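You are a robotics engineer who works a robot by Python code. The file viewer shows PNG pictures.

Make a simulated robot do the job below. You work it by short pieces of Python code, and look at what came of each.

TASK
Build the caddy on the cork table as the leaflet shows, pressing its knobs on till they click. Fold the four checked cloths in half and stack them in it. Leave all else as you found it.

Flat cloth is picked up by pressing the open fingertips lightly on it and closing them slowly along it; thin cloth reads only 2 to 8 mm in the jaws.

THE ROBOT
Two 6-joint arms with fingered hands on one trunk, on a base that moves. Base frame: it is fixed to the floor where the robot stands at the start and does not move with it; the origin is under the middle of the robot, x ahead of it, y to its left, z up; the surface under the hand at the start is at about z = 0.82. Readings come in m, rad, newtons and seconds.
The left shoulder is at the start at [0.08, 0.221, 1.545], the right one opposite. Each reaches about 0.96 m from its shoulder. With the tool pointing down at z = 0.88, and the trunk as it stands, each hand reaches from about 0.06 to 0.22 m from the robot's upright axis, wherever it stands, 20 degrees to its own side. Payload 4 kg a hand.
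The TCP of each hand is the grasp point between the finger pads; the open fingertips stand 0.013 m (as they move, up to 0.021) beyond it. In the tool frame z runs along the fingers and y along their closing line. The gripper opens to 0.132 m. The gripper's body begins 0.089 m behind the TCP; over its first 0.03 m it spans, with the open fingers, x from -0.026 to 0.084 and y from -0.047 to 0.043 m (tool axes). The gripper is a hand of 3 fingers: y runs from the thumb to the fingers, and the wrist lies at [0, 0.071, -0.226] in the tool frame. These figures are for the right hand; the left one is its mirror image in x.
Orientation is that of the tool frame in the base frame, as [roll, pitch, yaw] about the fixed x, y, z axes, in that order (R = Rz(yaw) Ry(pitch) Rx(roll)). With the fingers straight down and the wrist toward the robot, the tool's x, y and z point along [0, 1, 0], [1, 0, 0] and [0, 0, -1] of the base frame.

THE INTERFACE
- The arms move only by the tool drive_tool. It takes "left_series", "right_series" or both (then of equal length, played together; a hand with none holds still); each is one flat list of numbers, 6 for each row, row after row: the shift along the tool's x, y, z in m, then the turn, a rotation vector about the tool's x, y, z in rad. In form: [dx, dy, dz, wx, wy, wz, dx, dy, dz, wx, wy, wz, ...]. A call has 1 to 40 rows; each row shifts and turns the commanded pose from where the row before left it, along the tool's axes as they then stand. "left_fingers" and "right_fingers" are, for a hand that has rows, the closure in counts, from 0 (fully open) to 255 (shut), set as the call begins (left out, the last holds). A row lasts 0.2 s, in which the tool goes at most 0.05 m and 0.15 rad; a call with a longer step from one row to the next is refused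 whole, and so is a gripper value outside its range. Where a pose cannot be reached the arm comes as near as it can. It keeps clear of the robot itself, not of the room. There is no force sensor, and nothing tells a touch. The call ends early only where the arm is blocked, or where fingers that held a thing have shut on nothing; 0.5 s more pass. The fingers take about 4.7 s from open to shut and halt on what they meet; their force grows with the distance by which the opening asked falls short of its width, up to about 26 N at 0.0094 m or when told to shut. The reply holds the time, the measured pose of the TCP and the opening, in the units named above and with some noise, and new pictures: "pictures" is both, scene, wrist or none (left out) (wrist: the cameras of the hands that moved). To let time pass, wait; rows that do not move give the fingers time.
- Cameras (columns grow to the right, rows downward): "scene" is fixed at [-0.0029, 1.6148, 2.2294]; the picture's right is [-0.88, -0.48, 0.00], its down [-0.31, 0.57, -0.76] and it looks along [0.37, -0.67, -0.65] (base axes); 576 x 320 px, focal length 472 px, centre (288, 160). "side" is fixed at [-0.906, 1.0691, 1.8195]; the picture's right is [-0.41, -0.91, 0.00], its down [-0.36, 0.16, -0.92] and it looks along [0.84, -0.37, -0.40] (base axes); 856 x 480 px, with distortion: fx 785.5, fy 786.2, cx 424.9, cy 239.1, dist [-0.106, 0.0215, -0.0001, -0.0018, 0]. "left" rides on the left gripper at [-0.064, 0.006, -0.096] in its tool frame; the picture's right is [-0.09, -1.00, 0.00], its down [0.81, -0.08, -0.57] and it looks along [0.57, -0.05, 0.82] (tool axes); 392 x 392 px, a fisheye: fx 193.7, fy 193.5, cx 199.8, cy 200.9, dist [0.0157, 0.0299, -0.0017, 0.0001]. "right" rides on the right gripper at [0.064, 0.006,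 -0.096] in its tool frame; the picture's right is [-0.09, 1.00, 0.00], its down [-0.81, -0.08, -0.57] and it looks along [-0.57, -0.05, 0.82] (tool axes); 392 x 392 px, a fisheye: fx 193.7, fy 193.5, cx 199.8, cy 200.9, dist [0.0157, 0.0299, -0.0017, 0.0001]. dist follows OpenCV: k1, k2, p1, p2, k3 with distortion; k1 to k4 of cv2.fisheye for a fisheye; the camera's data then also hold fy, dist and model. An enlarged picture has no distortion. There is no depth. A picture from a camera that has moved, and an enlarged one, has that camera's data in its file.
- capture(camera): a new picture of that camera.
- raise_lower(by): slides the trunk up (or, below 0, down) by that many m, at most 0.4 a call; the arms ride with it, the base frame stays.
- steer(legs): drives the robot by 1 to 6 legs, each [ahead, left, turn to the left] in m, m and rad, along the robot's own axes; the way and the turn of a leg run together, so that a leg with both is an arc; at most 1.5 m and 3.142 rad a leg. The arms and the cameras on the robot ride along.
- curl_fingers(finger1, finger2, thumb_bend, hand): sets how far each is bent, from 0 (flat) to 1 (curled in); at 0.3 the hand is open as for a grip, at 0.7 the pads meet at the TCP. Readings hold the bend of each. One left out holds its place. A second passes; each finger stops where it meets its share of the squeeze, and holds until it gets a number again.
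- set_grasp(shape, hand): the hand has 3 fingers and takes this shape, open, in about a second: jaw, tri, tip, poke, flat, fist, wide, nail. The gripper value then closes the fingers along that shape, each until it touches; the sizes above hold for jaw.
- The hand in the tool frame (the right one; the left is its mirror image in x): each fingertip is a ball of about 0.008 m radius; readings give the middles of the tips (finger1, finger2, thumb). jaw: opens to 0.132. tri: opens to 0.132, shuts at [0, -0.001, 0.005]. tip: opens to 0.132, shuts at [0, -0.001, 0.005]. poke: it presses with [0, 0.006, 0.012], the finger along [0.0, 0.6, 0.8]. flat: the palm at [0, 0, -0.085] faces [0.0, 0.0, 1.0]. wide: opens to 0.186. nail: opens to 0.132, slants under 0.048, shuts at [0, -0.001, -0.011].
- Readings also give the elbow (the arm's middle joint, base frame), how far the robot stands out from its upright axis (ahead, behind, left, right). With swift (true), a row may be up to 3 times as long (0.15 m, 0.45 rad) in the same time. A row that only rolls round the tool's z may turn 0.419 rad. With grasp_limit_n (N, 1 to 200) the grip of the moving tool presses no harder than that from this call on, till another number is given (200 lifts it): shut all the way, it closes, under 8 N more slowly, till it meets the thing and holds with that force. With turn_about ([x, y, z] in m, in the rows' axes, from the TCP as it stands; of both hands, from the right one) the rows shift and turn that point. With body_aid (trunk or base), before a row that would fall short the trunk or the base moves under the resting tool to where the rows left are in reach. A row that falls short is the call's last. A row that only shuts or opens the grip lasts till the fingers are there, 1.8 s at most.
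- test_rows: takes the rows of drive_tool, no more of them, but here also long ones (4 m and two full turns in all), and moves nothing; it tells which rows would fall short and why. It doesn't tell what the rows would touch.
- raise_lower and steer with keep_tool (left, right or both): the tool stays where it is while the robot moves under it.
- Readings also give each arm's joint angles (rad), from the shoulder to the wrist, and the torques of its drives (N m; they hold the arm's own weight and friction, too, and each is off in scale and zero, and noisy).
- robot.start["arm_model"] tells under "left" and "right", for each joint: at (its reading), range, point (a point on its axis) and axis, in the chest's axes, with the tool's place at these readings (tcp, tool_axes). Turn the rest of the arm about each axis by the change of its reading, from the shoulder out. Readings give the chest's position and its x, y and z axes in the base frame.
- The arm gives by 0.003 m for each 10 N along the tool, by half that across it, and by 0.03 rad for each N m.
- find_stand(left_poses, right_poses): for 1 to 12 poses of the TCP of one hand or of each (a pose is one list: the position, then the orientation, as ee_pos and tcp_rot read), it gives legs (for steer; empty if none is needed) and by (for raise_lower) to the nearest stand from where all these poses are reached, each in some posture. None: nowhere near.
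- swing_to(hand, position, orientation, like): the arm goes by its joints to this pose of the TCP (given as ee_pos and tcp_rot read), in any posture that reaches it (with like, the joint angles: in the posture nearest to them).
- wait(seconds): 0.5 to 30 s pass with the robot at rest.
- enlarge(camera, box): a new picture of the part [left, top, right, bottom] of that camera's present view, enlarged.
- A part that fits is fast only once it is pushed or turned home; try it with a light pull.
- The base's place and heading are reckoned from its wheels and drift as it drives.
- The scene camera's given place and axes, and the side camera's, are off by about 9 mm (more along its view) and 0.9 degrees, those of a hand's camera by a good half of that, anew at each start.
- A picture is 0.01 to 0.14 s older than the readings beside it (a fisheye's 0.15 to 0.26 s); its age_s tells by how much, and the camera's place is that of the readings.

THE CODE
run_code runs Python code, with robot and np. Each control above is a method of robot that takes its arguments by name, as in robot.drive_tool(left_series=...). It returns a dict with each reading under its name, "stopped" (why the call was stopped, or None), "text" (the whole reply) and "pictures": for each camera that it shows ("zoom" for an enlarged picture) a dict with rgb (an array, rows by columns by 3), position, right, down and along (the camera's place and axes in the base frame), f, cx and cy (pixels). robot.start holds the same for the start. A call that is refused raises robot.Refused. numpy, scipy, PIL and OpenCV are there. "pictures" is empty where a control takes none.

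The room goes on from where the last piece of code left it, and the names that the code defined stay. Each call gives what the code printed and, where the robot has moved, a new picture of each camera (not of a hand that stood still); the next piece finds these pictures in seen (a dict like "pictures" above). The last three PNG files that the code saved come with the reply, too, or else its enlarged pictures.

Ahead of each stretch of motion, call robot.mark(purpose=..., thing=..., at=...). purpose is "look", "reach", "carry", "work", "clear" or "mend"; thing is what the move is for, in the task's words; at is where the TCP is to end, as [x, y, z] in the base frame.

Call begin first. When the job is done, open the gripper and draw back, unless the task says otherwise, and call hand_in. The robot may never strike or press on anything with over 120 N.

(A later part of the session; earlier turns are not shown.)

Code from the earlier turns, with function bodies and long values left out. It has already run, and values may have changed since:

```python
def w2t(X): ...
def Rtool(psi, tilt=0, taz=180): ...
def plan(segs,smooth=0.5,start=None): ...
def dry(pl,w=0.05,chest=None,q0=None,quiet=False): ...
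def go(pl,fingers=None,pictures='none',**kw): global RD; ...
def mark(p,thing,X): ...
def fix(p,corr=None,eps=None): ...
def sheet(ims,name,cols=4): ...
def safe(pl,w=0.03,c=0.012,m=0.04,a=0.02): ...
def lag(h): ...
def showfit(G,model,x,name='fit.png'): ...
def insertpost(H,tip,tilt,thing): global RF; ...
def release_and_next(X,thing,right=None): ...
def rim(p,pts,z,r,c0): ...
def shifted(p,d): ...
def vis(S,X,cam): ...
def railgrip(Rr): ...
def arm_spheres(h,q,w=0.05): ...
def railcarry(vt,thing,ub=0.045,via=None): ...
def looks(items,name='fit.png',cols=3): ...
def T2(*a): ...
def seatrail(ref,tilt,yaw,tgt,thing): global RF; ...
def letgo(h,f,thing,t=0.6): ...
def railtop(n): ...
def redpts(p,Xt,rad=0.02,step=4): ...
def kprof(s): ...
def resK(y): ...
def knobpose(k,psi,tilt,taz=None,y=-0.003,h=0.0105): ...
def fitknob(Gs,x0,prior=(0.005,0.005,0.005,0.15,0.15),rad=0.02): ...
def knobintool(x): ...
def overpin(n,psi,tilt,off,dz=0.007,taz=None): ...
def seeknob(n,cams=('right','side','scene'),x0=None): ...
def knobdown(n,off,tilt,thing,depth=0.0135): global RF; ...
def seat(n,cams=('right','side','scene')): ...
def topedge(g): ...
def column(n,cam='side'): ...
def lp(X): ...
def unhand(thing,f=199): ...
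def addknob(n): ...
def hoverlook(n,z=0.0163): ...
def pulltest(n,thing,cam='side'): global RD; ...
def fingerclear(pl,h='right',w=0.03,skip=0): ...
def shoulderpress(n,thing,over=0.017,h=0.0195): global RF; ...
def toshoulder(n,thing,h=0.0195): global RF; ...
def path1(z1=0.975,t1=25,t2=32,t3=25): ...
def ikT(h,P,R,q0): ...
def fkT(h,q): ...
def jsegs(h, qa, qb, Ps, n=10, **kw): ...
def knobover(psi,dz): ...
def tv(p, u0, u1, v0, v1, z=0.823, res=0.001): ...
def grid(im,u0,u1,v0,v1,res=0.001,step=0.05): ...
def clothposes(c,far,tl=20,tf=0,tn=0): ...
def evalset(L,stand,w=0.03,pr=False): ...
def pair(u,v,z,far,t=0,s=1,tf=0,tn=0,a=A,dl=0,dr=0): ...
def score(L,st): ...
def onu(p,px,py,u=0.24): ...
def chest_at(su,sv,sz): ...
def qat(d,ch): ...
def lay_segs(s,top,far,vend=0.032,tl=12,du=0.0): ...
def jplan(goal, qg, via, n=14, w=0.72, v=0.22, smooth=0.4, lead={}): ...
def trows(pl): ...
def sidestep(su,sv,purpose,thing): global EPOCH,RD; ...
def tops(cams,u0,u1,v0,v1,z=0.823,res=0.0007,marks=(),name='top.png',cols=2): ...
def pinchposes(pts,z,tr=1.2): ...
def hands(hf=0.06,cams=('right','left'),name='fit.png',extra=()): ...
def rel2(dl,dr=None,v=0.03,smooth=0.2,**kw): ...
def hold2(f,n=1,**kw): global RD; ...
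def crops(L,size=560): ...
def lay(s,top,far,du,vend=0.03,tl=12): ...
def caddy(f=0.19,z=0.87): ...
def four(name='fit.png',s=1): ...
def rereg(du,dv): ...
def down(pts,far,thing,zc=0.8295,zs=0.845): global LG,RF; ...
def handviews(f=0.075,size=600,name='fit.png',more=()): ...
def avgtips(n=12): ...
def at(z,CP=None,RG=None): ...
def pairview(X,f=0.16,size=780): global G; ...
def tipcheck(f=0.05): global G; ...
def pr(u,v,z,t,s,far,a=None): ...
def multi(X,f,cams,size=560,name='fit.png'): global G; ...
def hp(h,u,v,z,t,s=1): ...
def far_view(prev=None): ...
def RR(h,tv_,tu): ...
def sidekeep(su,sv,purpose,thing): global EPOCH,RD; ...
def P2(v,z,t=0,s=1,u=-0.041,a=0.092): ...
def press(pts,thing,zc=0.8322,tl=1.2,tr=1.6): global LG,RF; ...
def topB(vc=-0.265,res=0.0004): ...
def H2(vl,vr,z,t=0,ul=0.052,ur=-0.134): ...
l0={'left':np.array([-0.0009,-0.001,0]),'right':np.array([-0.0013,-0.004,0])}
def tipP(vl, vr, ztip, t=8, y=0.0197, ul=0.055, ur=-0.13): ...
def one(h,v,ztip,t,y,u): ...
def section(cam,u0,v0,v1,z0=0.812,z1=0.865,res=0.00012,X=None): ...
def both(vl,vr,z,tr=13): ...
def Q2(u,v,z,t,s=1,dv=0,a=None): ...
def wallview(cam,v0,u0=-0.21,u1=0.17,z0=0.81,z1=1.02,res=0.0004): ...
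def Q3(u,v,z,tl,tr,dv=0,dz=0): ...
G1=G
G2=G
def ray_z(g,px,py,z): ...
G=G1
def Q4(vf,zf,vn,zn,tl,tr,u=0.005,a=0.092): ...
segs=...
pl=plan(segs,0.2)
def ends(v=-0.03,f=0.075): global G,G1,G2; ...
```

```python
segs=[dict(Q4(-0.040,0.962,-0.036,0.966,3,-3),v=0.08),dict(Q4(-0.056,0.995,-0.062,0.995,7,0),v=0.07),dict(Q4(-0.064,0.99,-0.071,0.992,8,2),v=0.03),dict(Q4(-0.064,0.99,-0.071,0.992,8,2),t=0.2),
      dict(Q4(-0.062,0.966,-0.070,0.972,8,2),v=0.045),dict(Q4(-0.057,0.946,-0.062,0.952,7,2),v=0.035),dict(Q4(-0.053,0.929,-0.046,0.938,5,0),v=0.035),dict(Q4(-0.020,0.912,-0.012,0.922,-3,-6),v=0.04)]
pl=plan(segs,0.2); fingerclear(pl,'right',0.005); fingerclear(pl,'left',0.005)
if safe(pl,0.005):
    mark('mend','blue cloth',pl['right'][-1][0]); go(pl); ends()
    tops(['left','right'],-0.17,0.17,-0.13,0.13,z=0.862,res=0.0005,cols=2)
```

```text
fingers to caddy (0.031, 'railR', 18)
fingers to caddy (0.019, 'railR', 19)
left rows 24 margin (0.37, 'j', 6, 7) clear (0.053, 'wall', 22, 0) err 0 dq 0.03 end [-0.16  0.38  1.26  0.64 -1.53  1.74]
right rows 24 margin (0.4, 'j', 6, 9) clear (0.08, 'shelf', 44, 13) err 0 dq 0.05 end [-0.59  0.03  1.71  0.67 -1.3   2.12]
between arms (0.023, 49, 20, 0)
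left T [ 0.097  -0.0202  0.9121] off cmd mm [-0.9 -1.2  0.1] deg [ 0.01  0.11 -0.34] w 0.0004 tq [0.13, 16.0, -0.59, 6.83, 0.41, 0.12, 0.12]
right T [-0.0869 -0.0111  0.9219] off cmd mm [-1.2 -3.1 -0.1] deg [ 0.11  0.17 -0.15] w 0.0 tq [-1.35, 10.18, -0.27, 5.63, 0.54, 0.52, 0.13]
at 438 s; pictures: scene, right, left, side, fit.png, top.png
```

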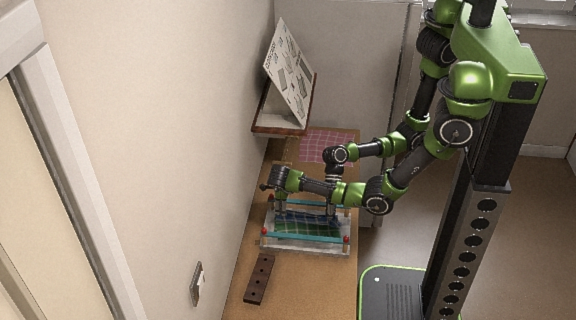

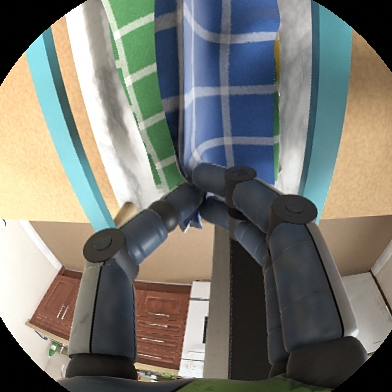

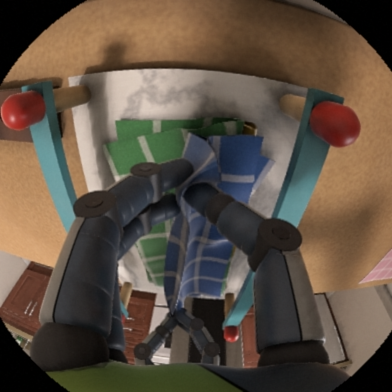

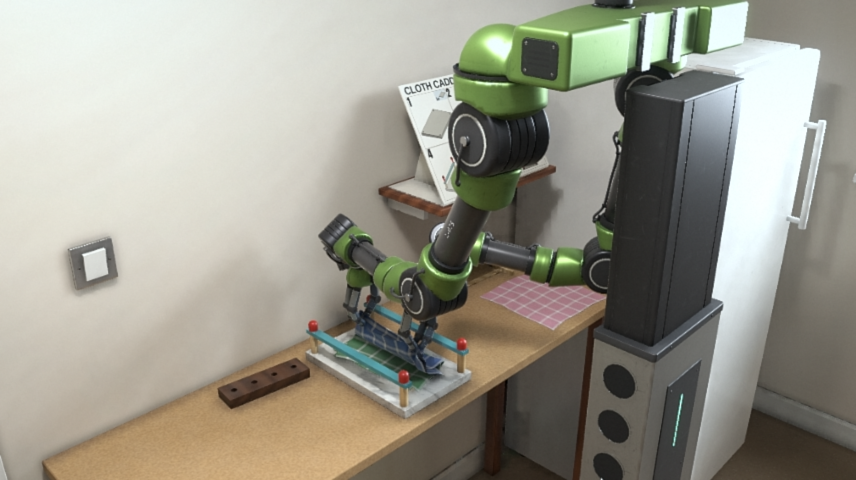

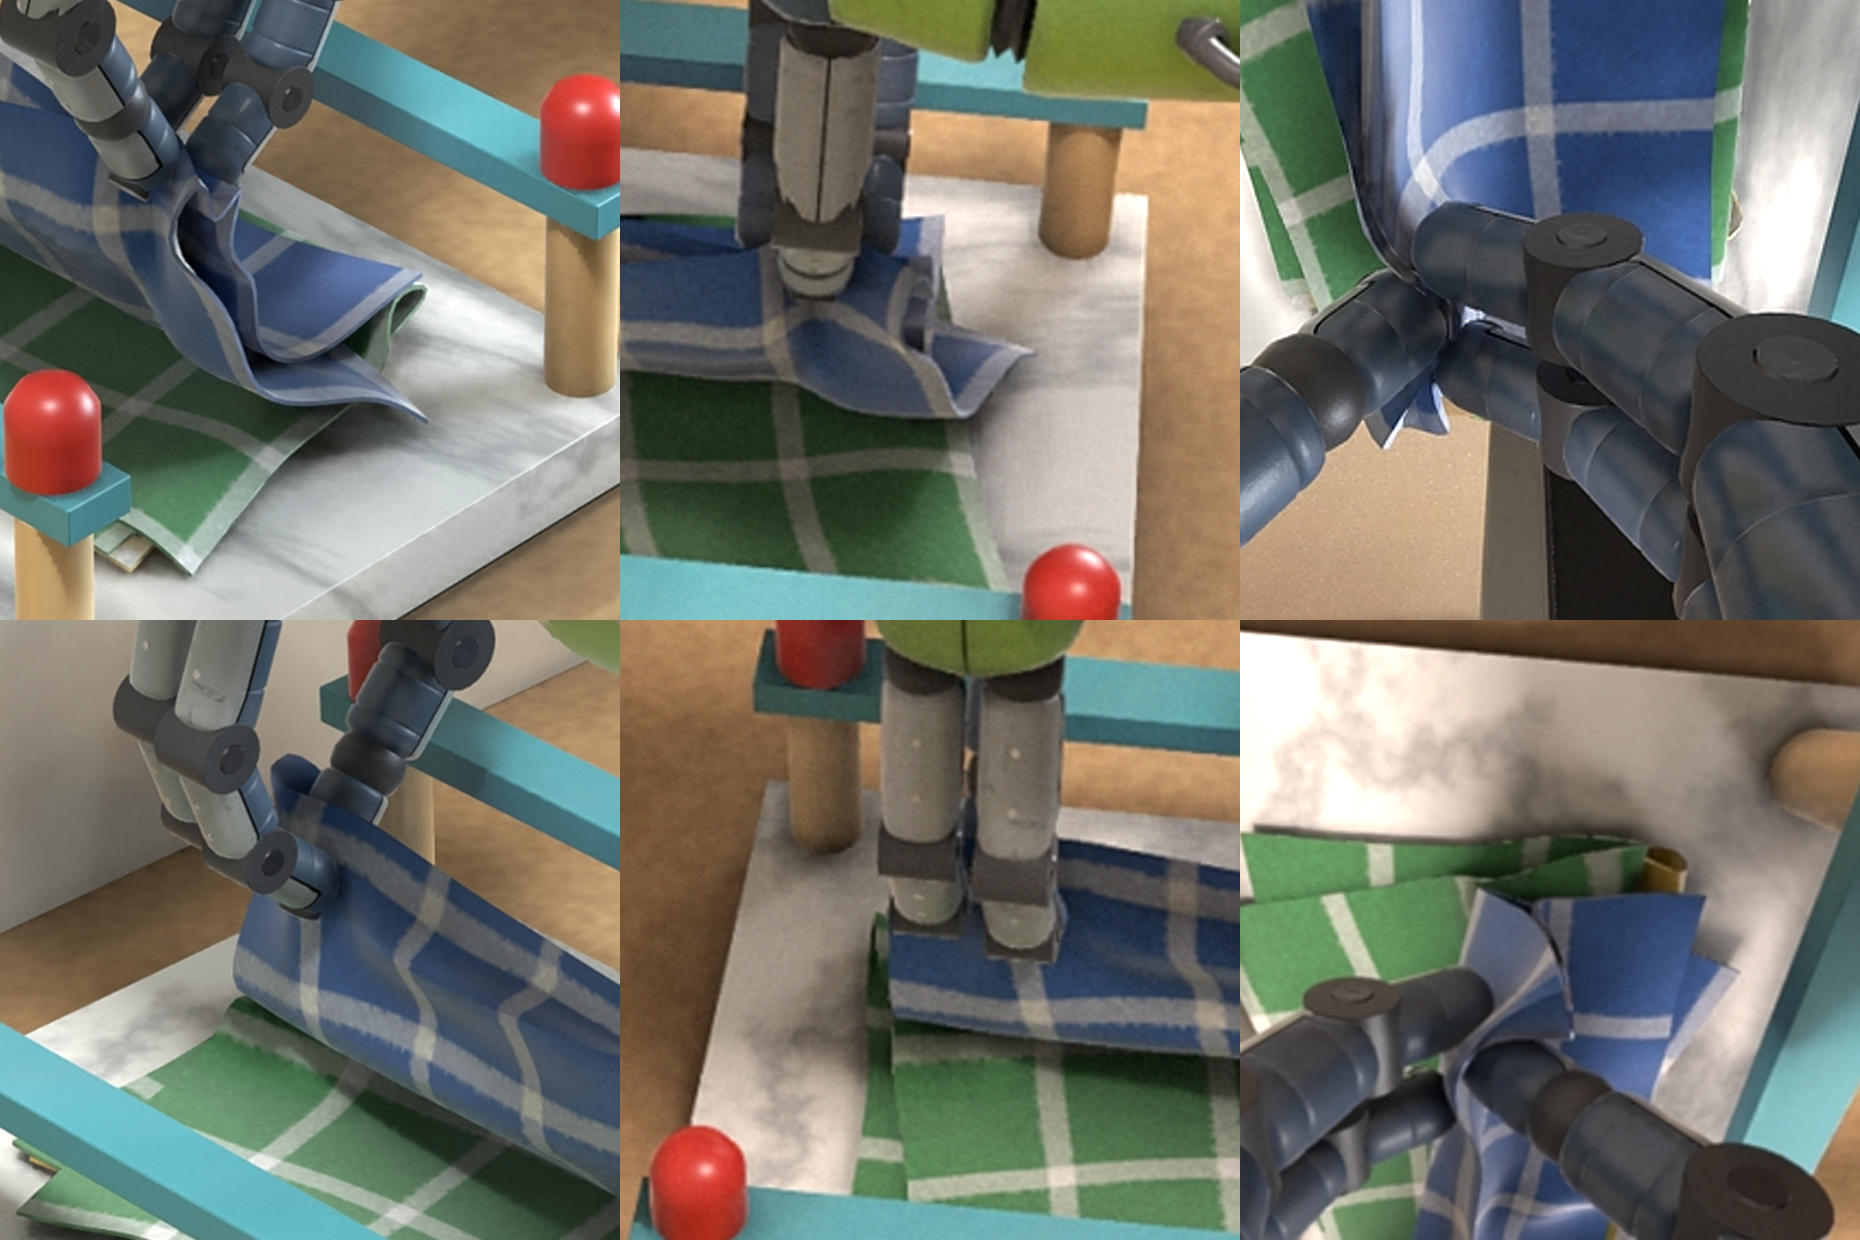

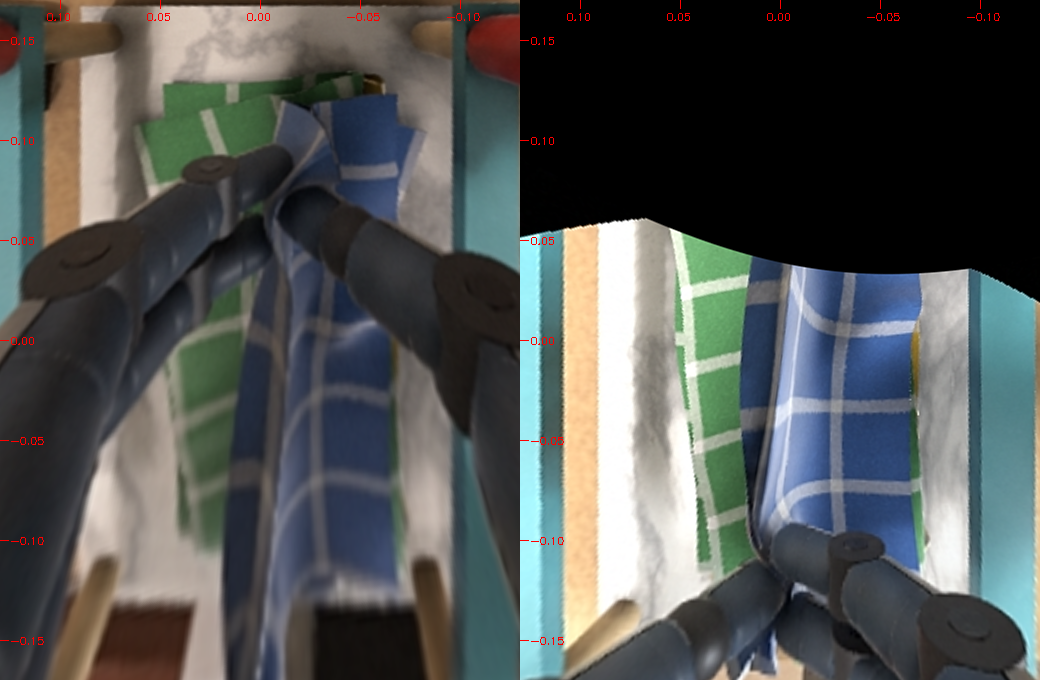

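```python
for tl,tr in((-6,-14),(-4,-16),(-8,-18)):
    segs=[dict(Q4(-0.002,0.895,0.014,0.902,(tl-3)/2,(tr-6)/2),v=0.04),dict(Q4(0.012,0.879,0.033,0.881,tl,tr),v=0.03)]
    pl=plan(segs,0.2); print(tl,tr); a=fingerclear(pl,'right',0.024); b=fingerclear(pl,'left',0.024); Q,wo,mu=dry(pl,0.005,quiet=True); print(mu)
    if min(a,b)>=0.004 and mu[0]>=0.02: break
if min(a,b)>=0.004 and safe(pl,0.005):
    mark('carry','blue cloth',pl['right'][-1][0]); go(pl); ends(v=-0.005,f=0.085)
    tops(['left','right'],-0.17,0.17,-0.13,0.13,z=0.862,res=0.0005,cols=2)
```

```text
-6 -14
fingers to caddy (0.002, 'railL', 10)
fingers to caddy (0.019, 'railL', 10)
(0.028, 49, 20, 0)
-4 -16
fingers to caddy (0.003, 'railL', 10)
fingers to caddy (0.018, 'railL', 10)
(0.028, 49, 20, 0)
-8 -18
fingers to caddy (0.003, 'railL', 10)
fingers to caddy (0.021, 'railL', 10)
(0.028, 49, 20, 0)
at 438 s; pictures: none, as the robot has not moved
```

```python
tl,tr=-8,-16
segs=[dict(Q4(-0.002,0.895,0.012,0.902,(tl-3)/2,(tr-6)/2),v=0.04),dict(Q4(0.012,0.879,0.028,0.881,tl,tr),v=0.03)]
pl=plan(segs,0.2); a=fingerclear(pl,'right',0.022); b=fingerclear(pl,'left',0.022)
if min(a,b)>=0.005 and safe(pl,0.005):
    mark('carry','blue cloth',pl['right'][-1][0]); go(pl); ends(v=-0.005,f=0.085)
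    tops(['left','right'],-0.17,0.17,-0.13,0.13,z=0.862,res=0.0005,cols=2)
```

```text
fingers to caddy (0.008, 'railL', 10)
fingers to caddy (0.021, 'railL', 10)
left rows 10 margin (0.48, 'j', 6, 0) clear (0.053, 'wall', 22, 0) err 0 dq 0.01 end [-0.14  0.38  1.17  0.56 -1.48  1.68]
right rows 10 margin (0.71, 'j', 6, 0) clear (0.064, 'postH4', 18, 10) err 0 dq 0.03 end [-0.59  0.04  1.53  0.89 -1.09  1.93]
between arms (0.028, 49, 20, 0)
left T [0.0968 0.0116 0.879 ] off cmd mm [-1.1 -1.4  0. ] deg [ 0.23 -0.23 -0.28] w 0.0004 tq [-0.16, 16.68, -0.62, 6.74, 0.54, 0.18, 0.06]
right T [-0.087   0.029   0.8808] off cmd mm [-1.3 -3.  -0.2] deg [ 0.31 -0.   -0.26] w 0.0 tq [-1.53, 10.09, -0.3, 5.66, 0.61, 0.26, 0.17]
at 440 s; pictures: scene, right, left, side, fit.png, top.png
```

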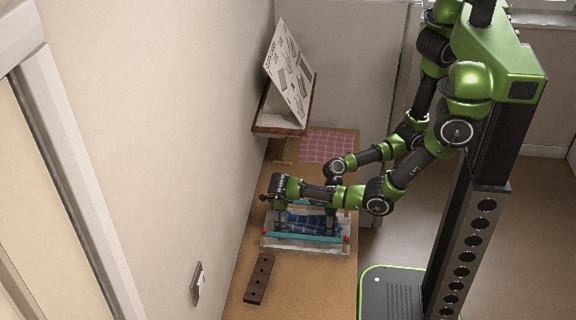

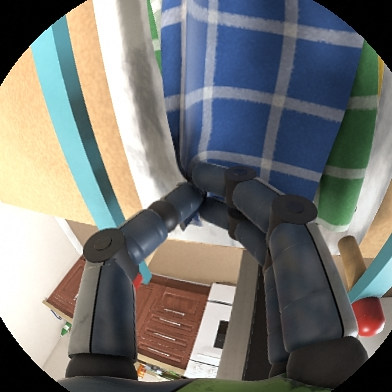

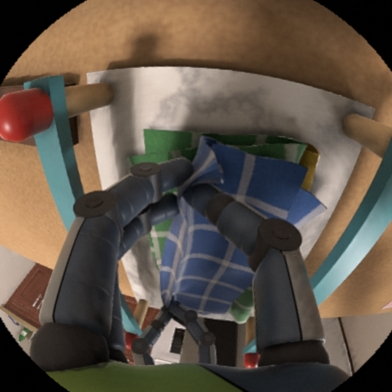

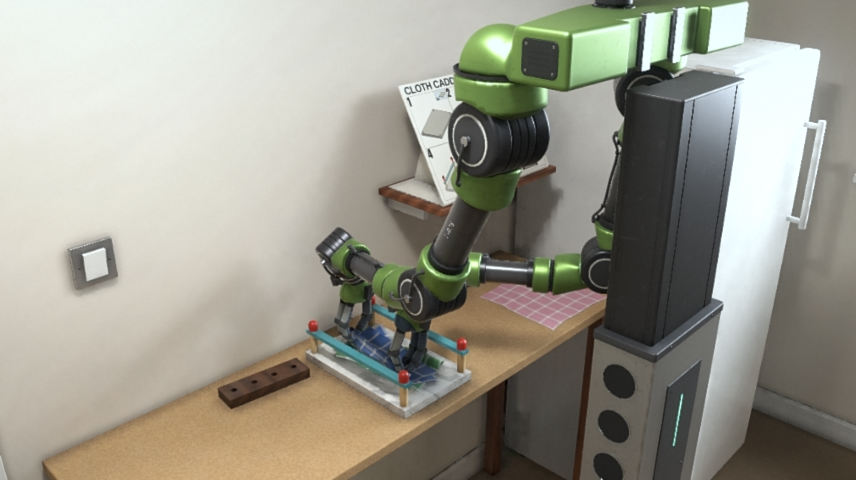

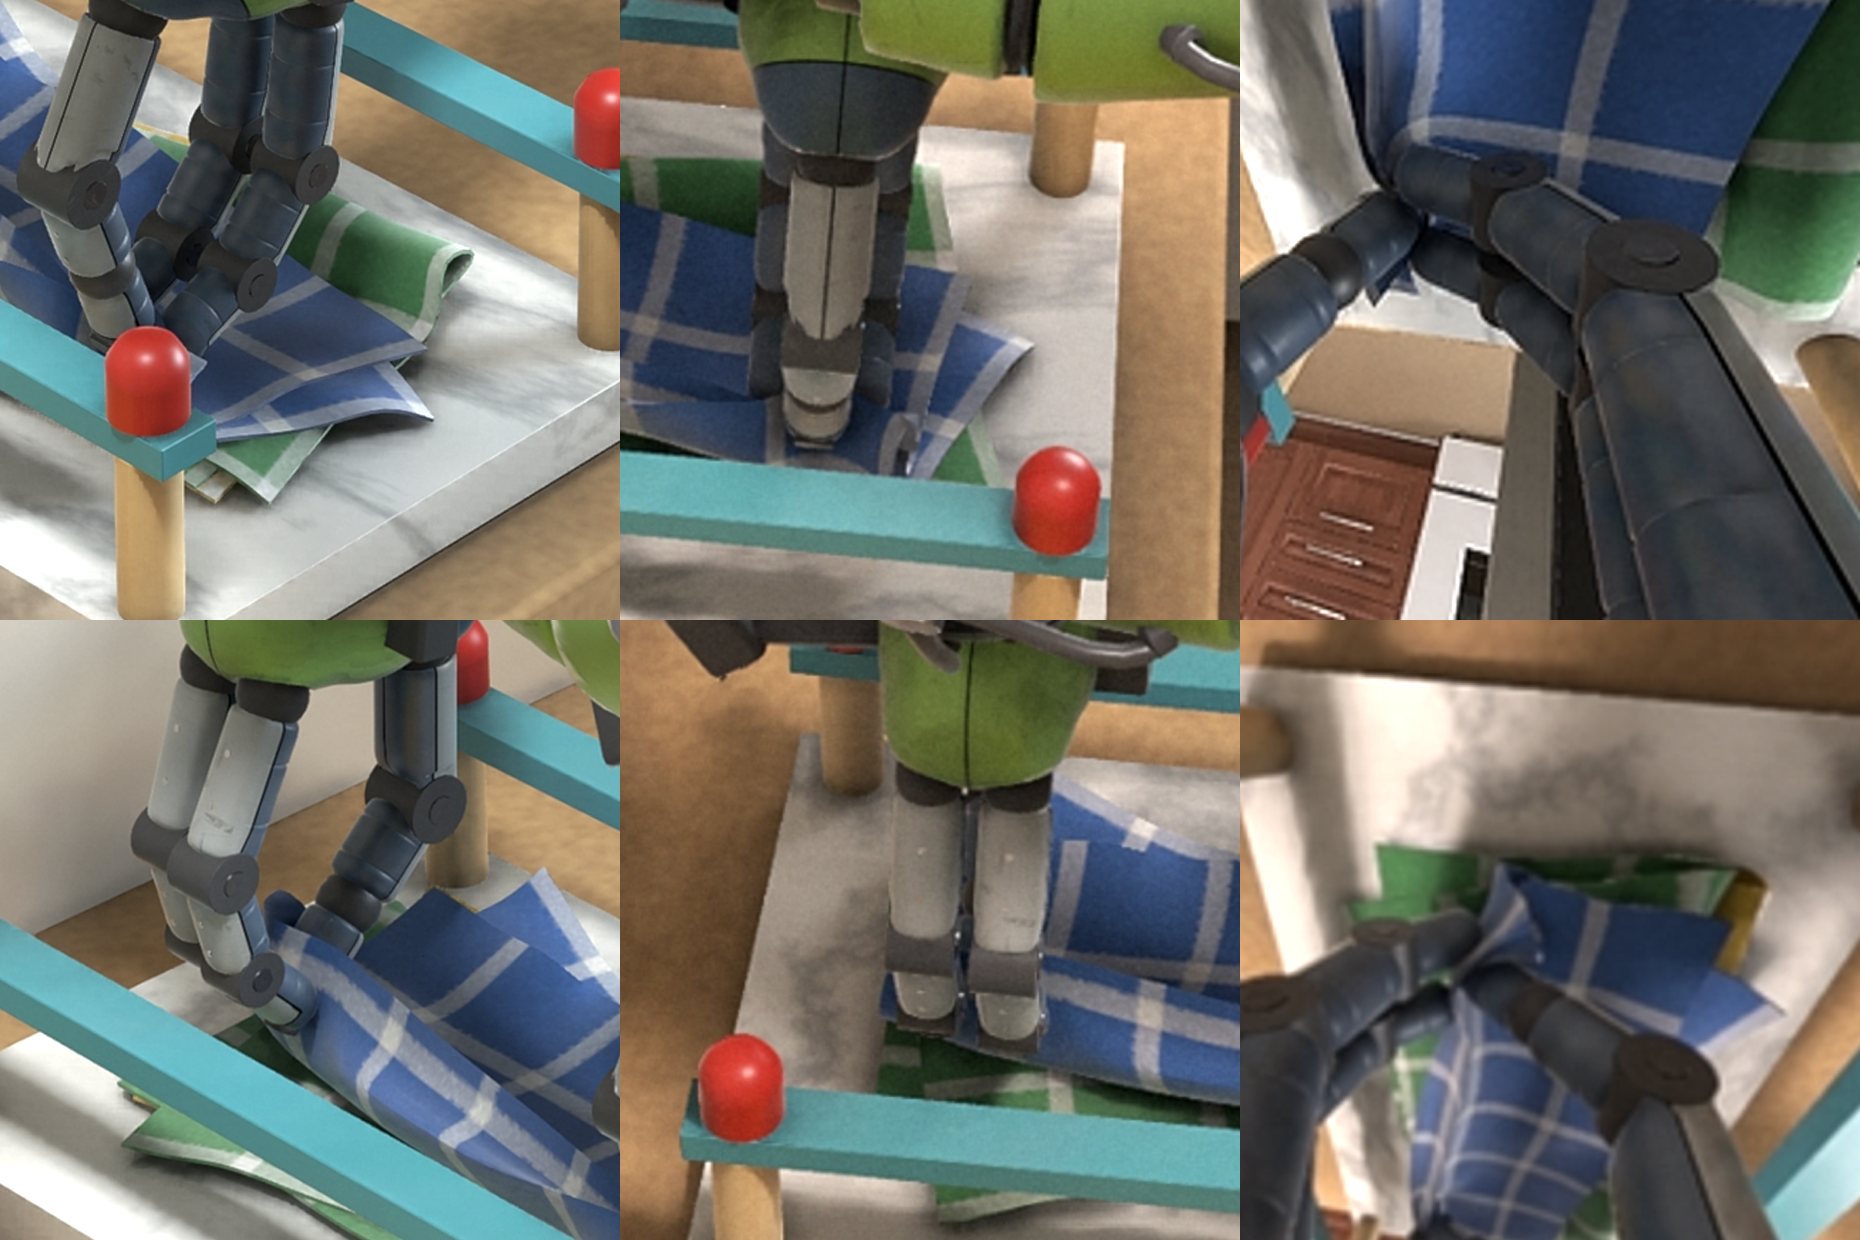

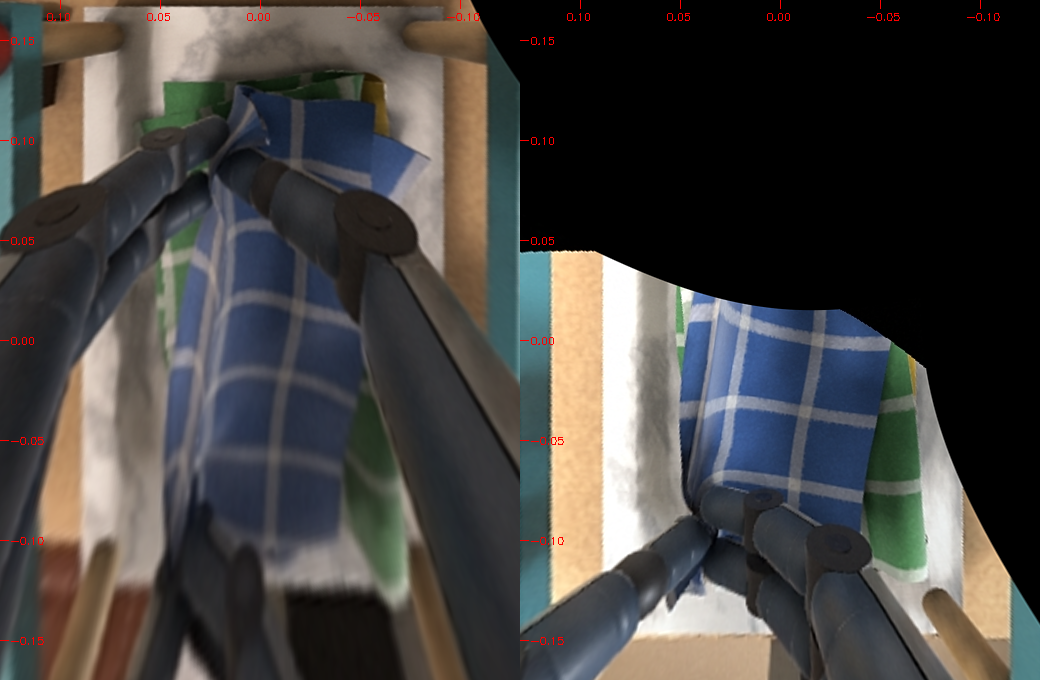

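```python
d=Q4(-0.003,0.872,0.024,0.877,-8,-16)
pl=plan([dict(d,v=0.025)],0.2); fingerclear(pl,'right',0.022); fingerclear(pl,'left',0.022)
if safe(pl,0.005):
    mark('work','blue cloth',pl['left'][-1][0]); go(pl); ends(v=-0.015,f=0.085)
    tops(['left','right'],-0.17,0.17,-0.13,0.13,z=0.86,res=0.0005,cols=2)
```

```text
fingers to caddy (0.008, 'railL', 0)
fingers to caddy (0.006, 'railR', 5)
left rows 5 margin (0.53, 'j', 6, 0) clear (0.044, 'postH1', 19, 5) err 0 dq 0.01 end [-0.17  0.39  1.14  0.56 -1.44  1.69]
right rows 5 margin (0.92, 'j', 6, 0) clear (0.059, 'postH4', 18, 5) err 0 dq 0 end [-0.58  0.04  1.52  0.9  -1.09  1.91]
between arms (0.042, 49, 20, 4)
left T [ 0.0967 -0.0027  0.8724] off cmd mm [-1.2 -0.7  0.4] deg [ 0.23 -0.23 -0.17] w 0.0008 tq [-0.31, 15.95, -1.23, 6.34, 0.56, 0.55, -0.02]
right T [-0.0868  0.0251  0.8771] off cmd mm [-1.1 -2.9  0.1] deg [ 0.31 -0.   -0.15] w 0.0 tq [-1.69, 9.98, -0.34, 5.06, 0.61, 0.09, 0.26]
at 442 s; pictures: scene, right, left, side, fit.png, top.png
```

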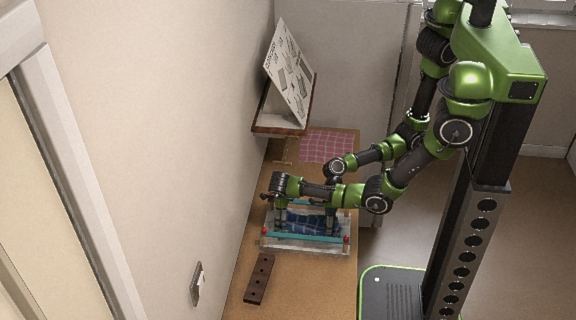

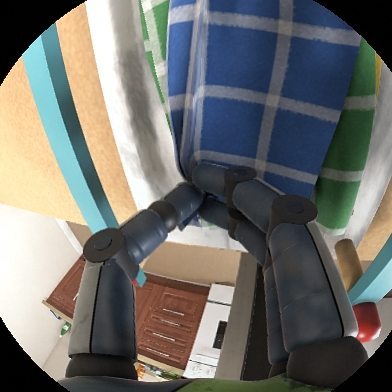

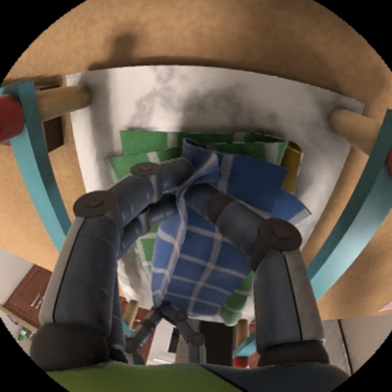

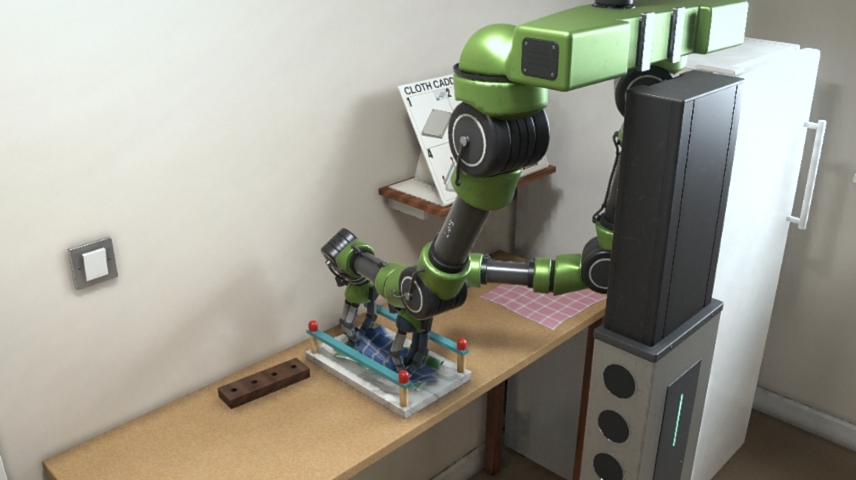

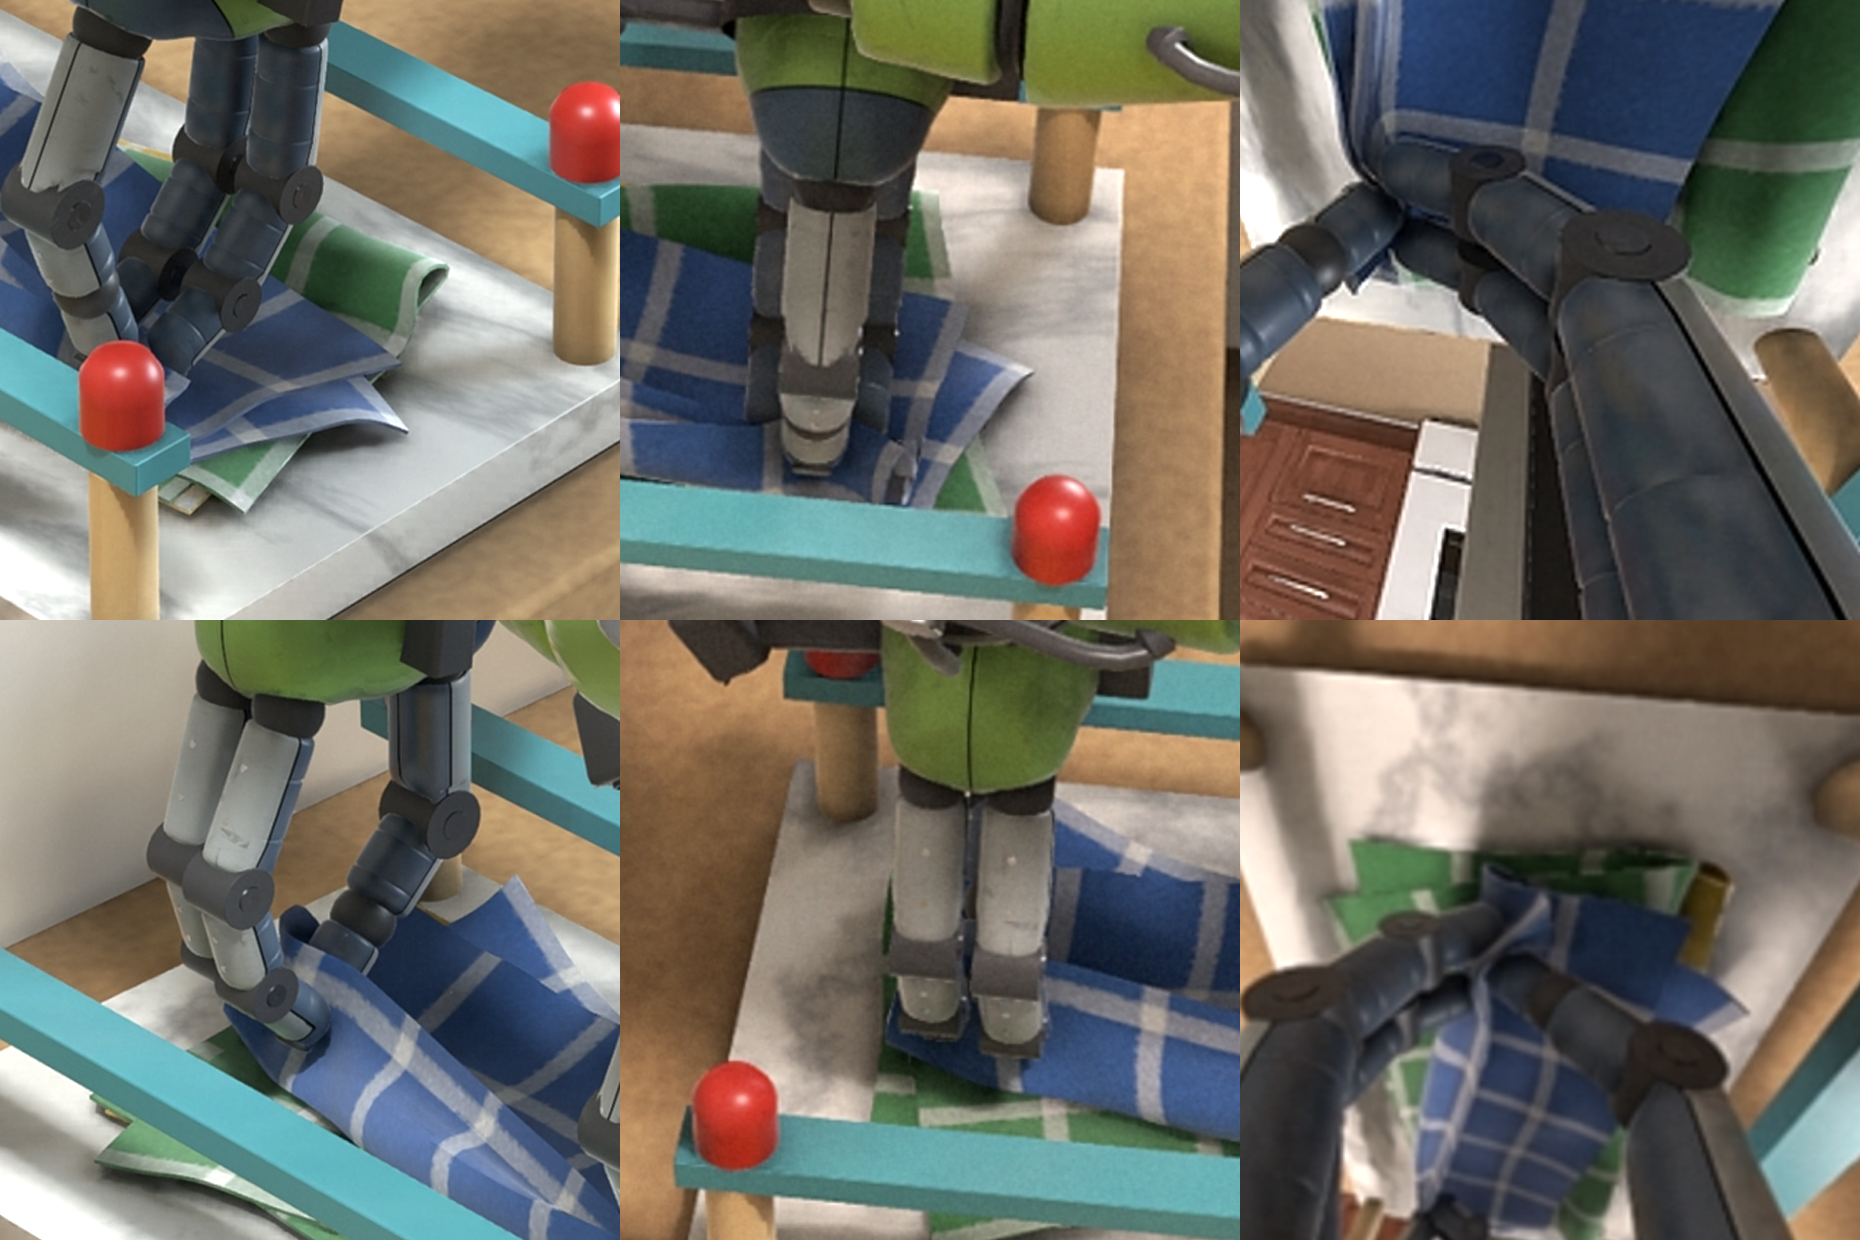

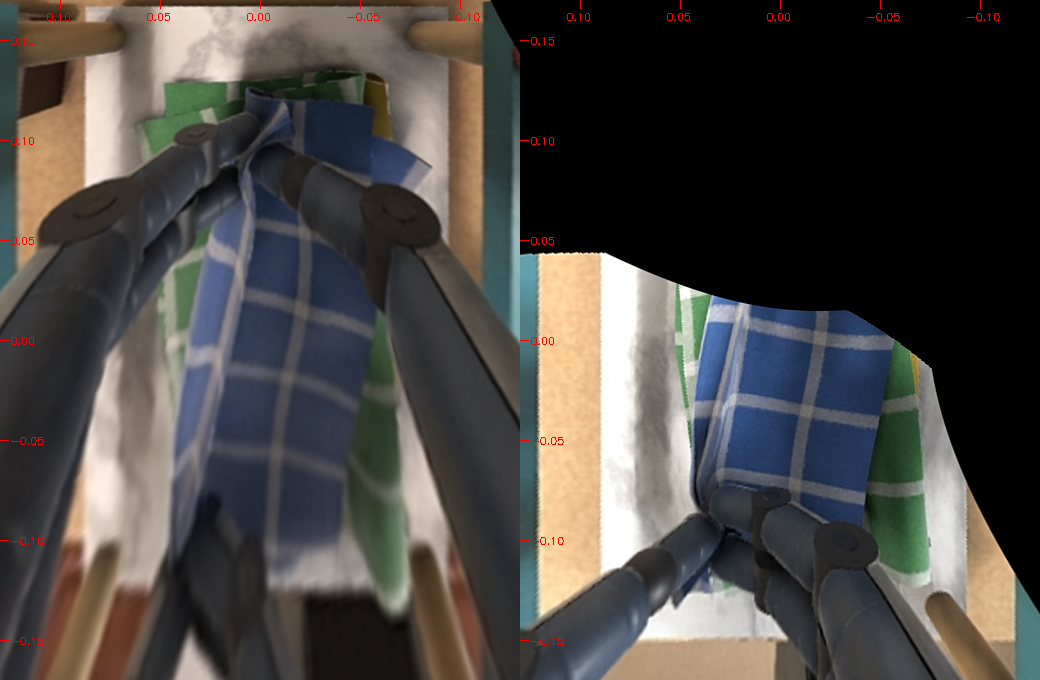

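```python
segs=[dict(Q4(-0.015,0.91,0.003,0.915,-4,-10),v=0.08),dict(Q4(-0.040,0.962,-0.036,0.966,3,-3),v=0.09),dict(Q4(-0.056,0.995,-0.062,0.995,7,0),v=0.07),dict(Q4(-0.064,0.99,-0.071,0.992,8,2),v=0.03),dict(Q4(-0.064,0.99,-0.071,0.992,8,2),t=0.2),
      dict(Q4(-0.062,0.966,-0.071,0.972,8,2),v=0.045),dict(Q4(-0.060,0.946,-0.066,0.951,7,2),v=0.035),dict(Q4(-0.057,0.929,-0.052,0.936,6,1),v=0.035),dict(Q4(-0.032,0.910,-0.022,0.916,2,-2),v=0.04),dict(Q4(-0.012,0.889,0.003,0.892,-1,-4),v=0.035)]
pl=plan(segs,0.2); a=fingerclear(pl,'right',0.005); b=fingerclear(pl,'left',0.005,skip=2)
if min(a,b)>0.005 and safe(pl,0.005):
    mark('mend','blue cloth',pl['right'][-1][0]); go(pl); ends(v=-0.015,f=0.085)
    tops(['left','right'],-0.17,0.17,-0.13,0.13,z=0.862,res=0.0005,cols=2)
```

```text
fingers to caddy (0.015, 'railL', 0)
fingers to caddy (0.016, 'railR', 22)
left rows 31 margin (0.38, 'j', 6, 9) clear (0.044, 'postH1', 19, 0) err 0 dq 0.05 end [-0.13  0.38  1.19  0.68 -1.48  1.67]
right rows 31 margin (0.4, 'j', 6, 11) clear (0.059, 'postH4', 18, 0) err 0 dq 0.06 end [-0.63  0.06  1.6   0.64 -1.22  2.11]
between arms (0.028, 49, 20, 5)
left T [ 0.0967 -0.0123  0.8892] off cmd mm [-1.2 -1.3  0.2] deg [ 0.18 -0.29 -0.28] w 0.0008 tq [0.59, 16.76, -0.07, 6.57, 0.48, 0.28, -0.03]
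right T [-0.0868  0.0036  0.8917] off cmd mm [-1.1 -3.4 -0.3] deg [ 0.1   0.4  -0.03] w 0.0 tq [-1.64, 11.49, -0.28, 5.49, 0.55, 0.48, 0.14]
at 448 s; pictures: scene, right, left, side, fit.png, top.png
```

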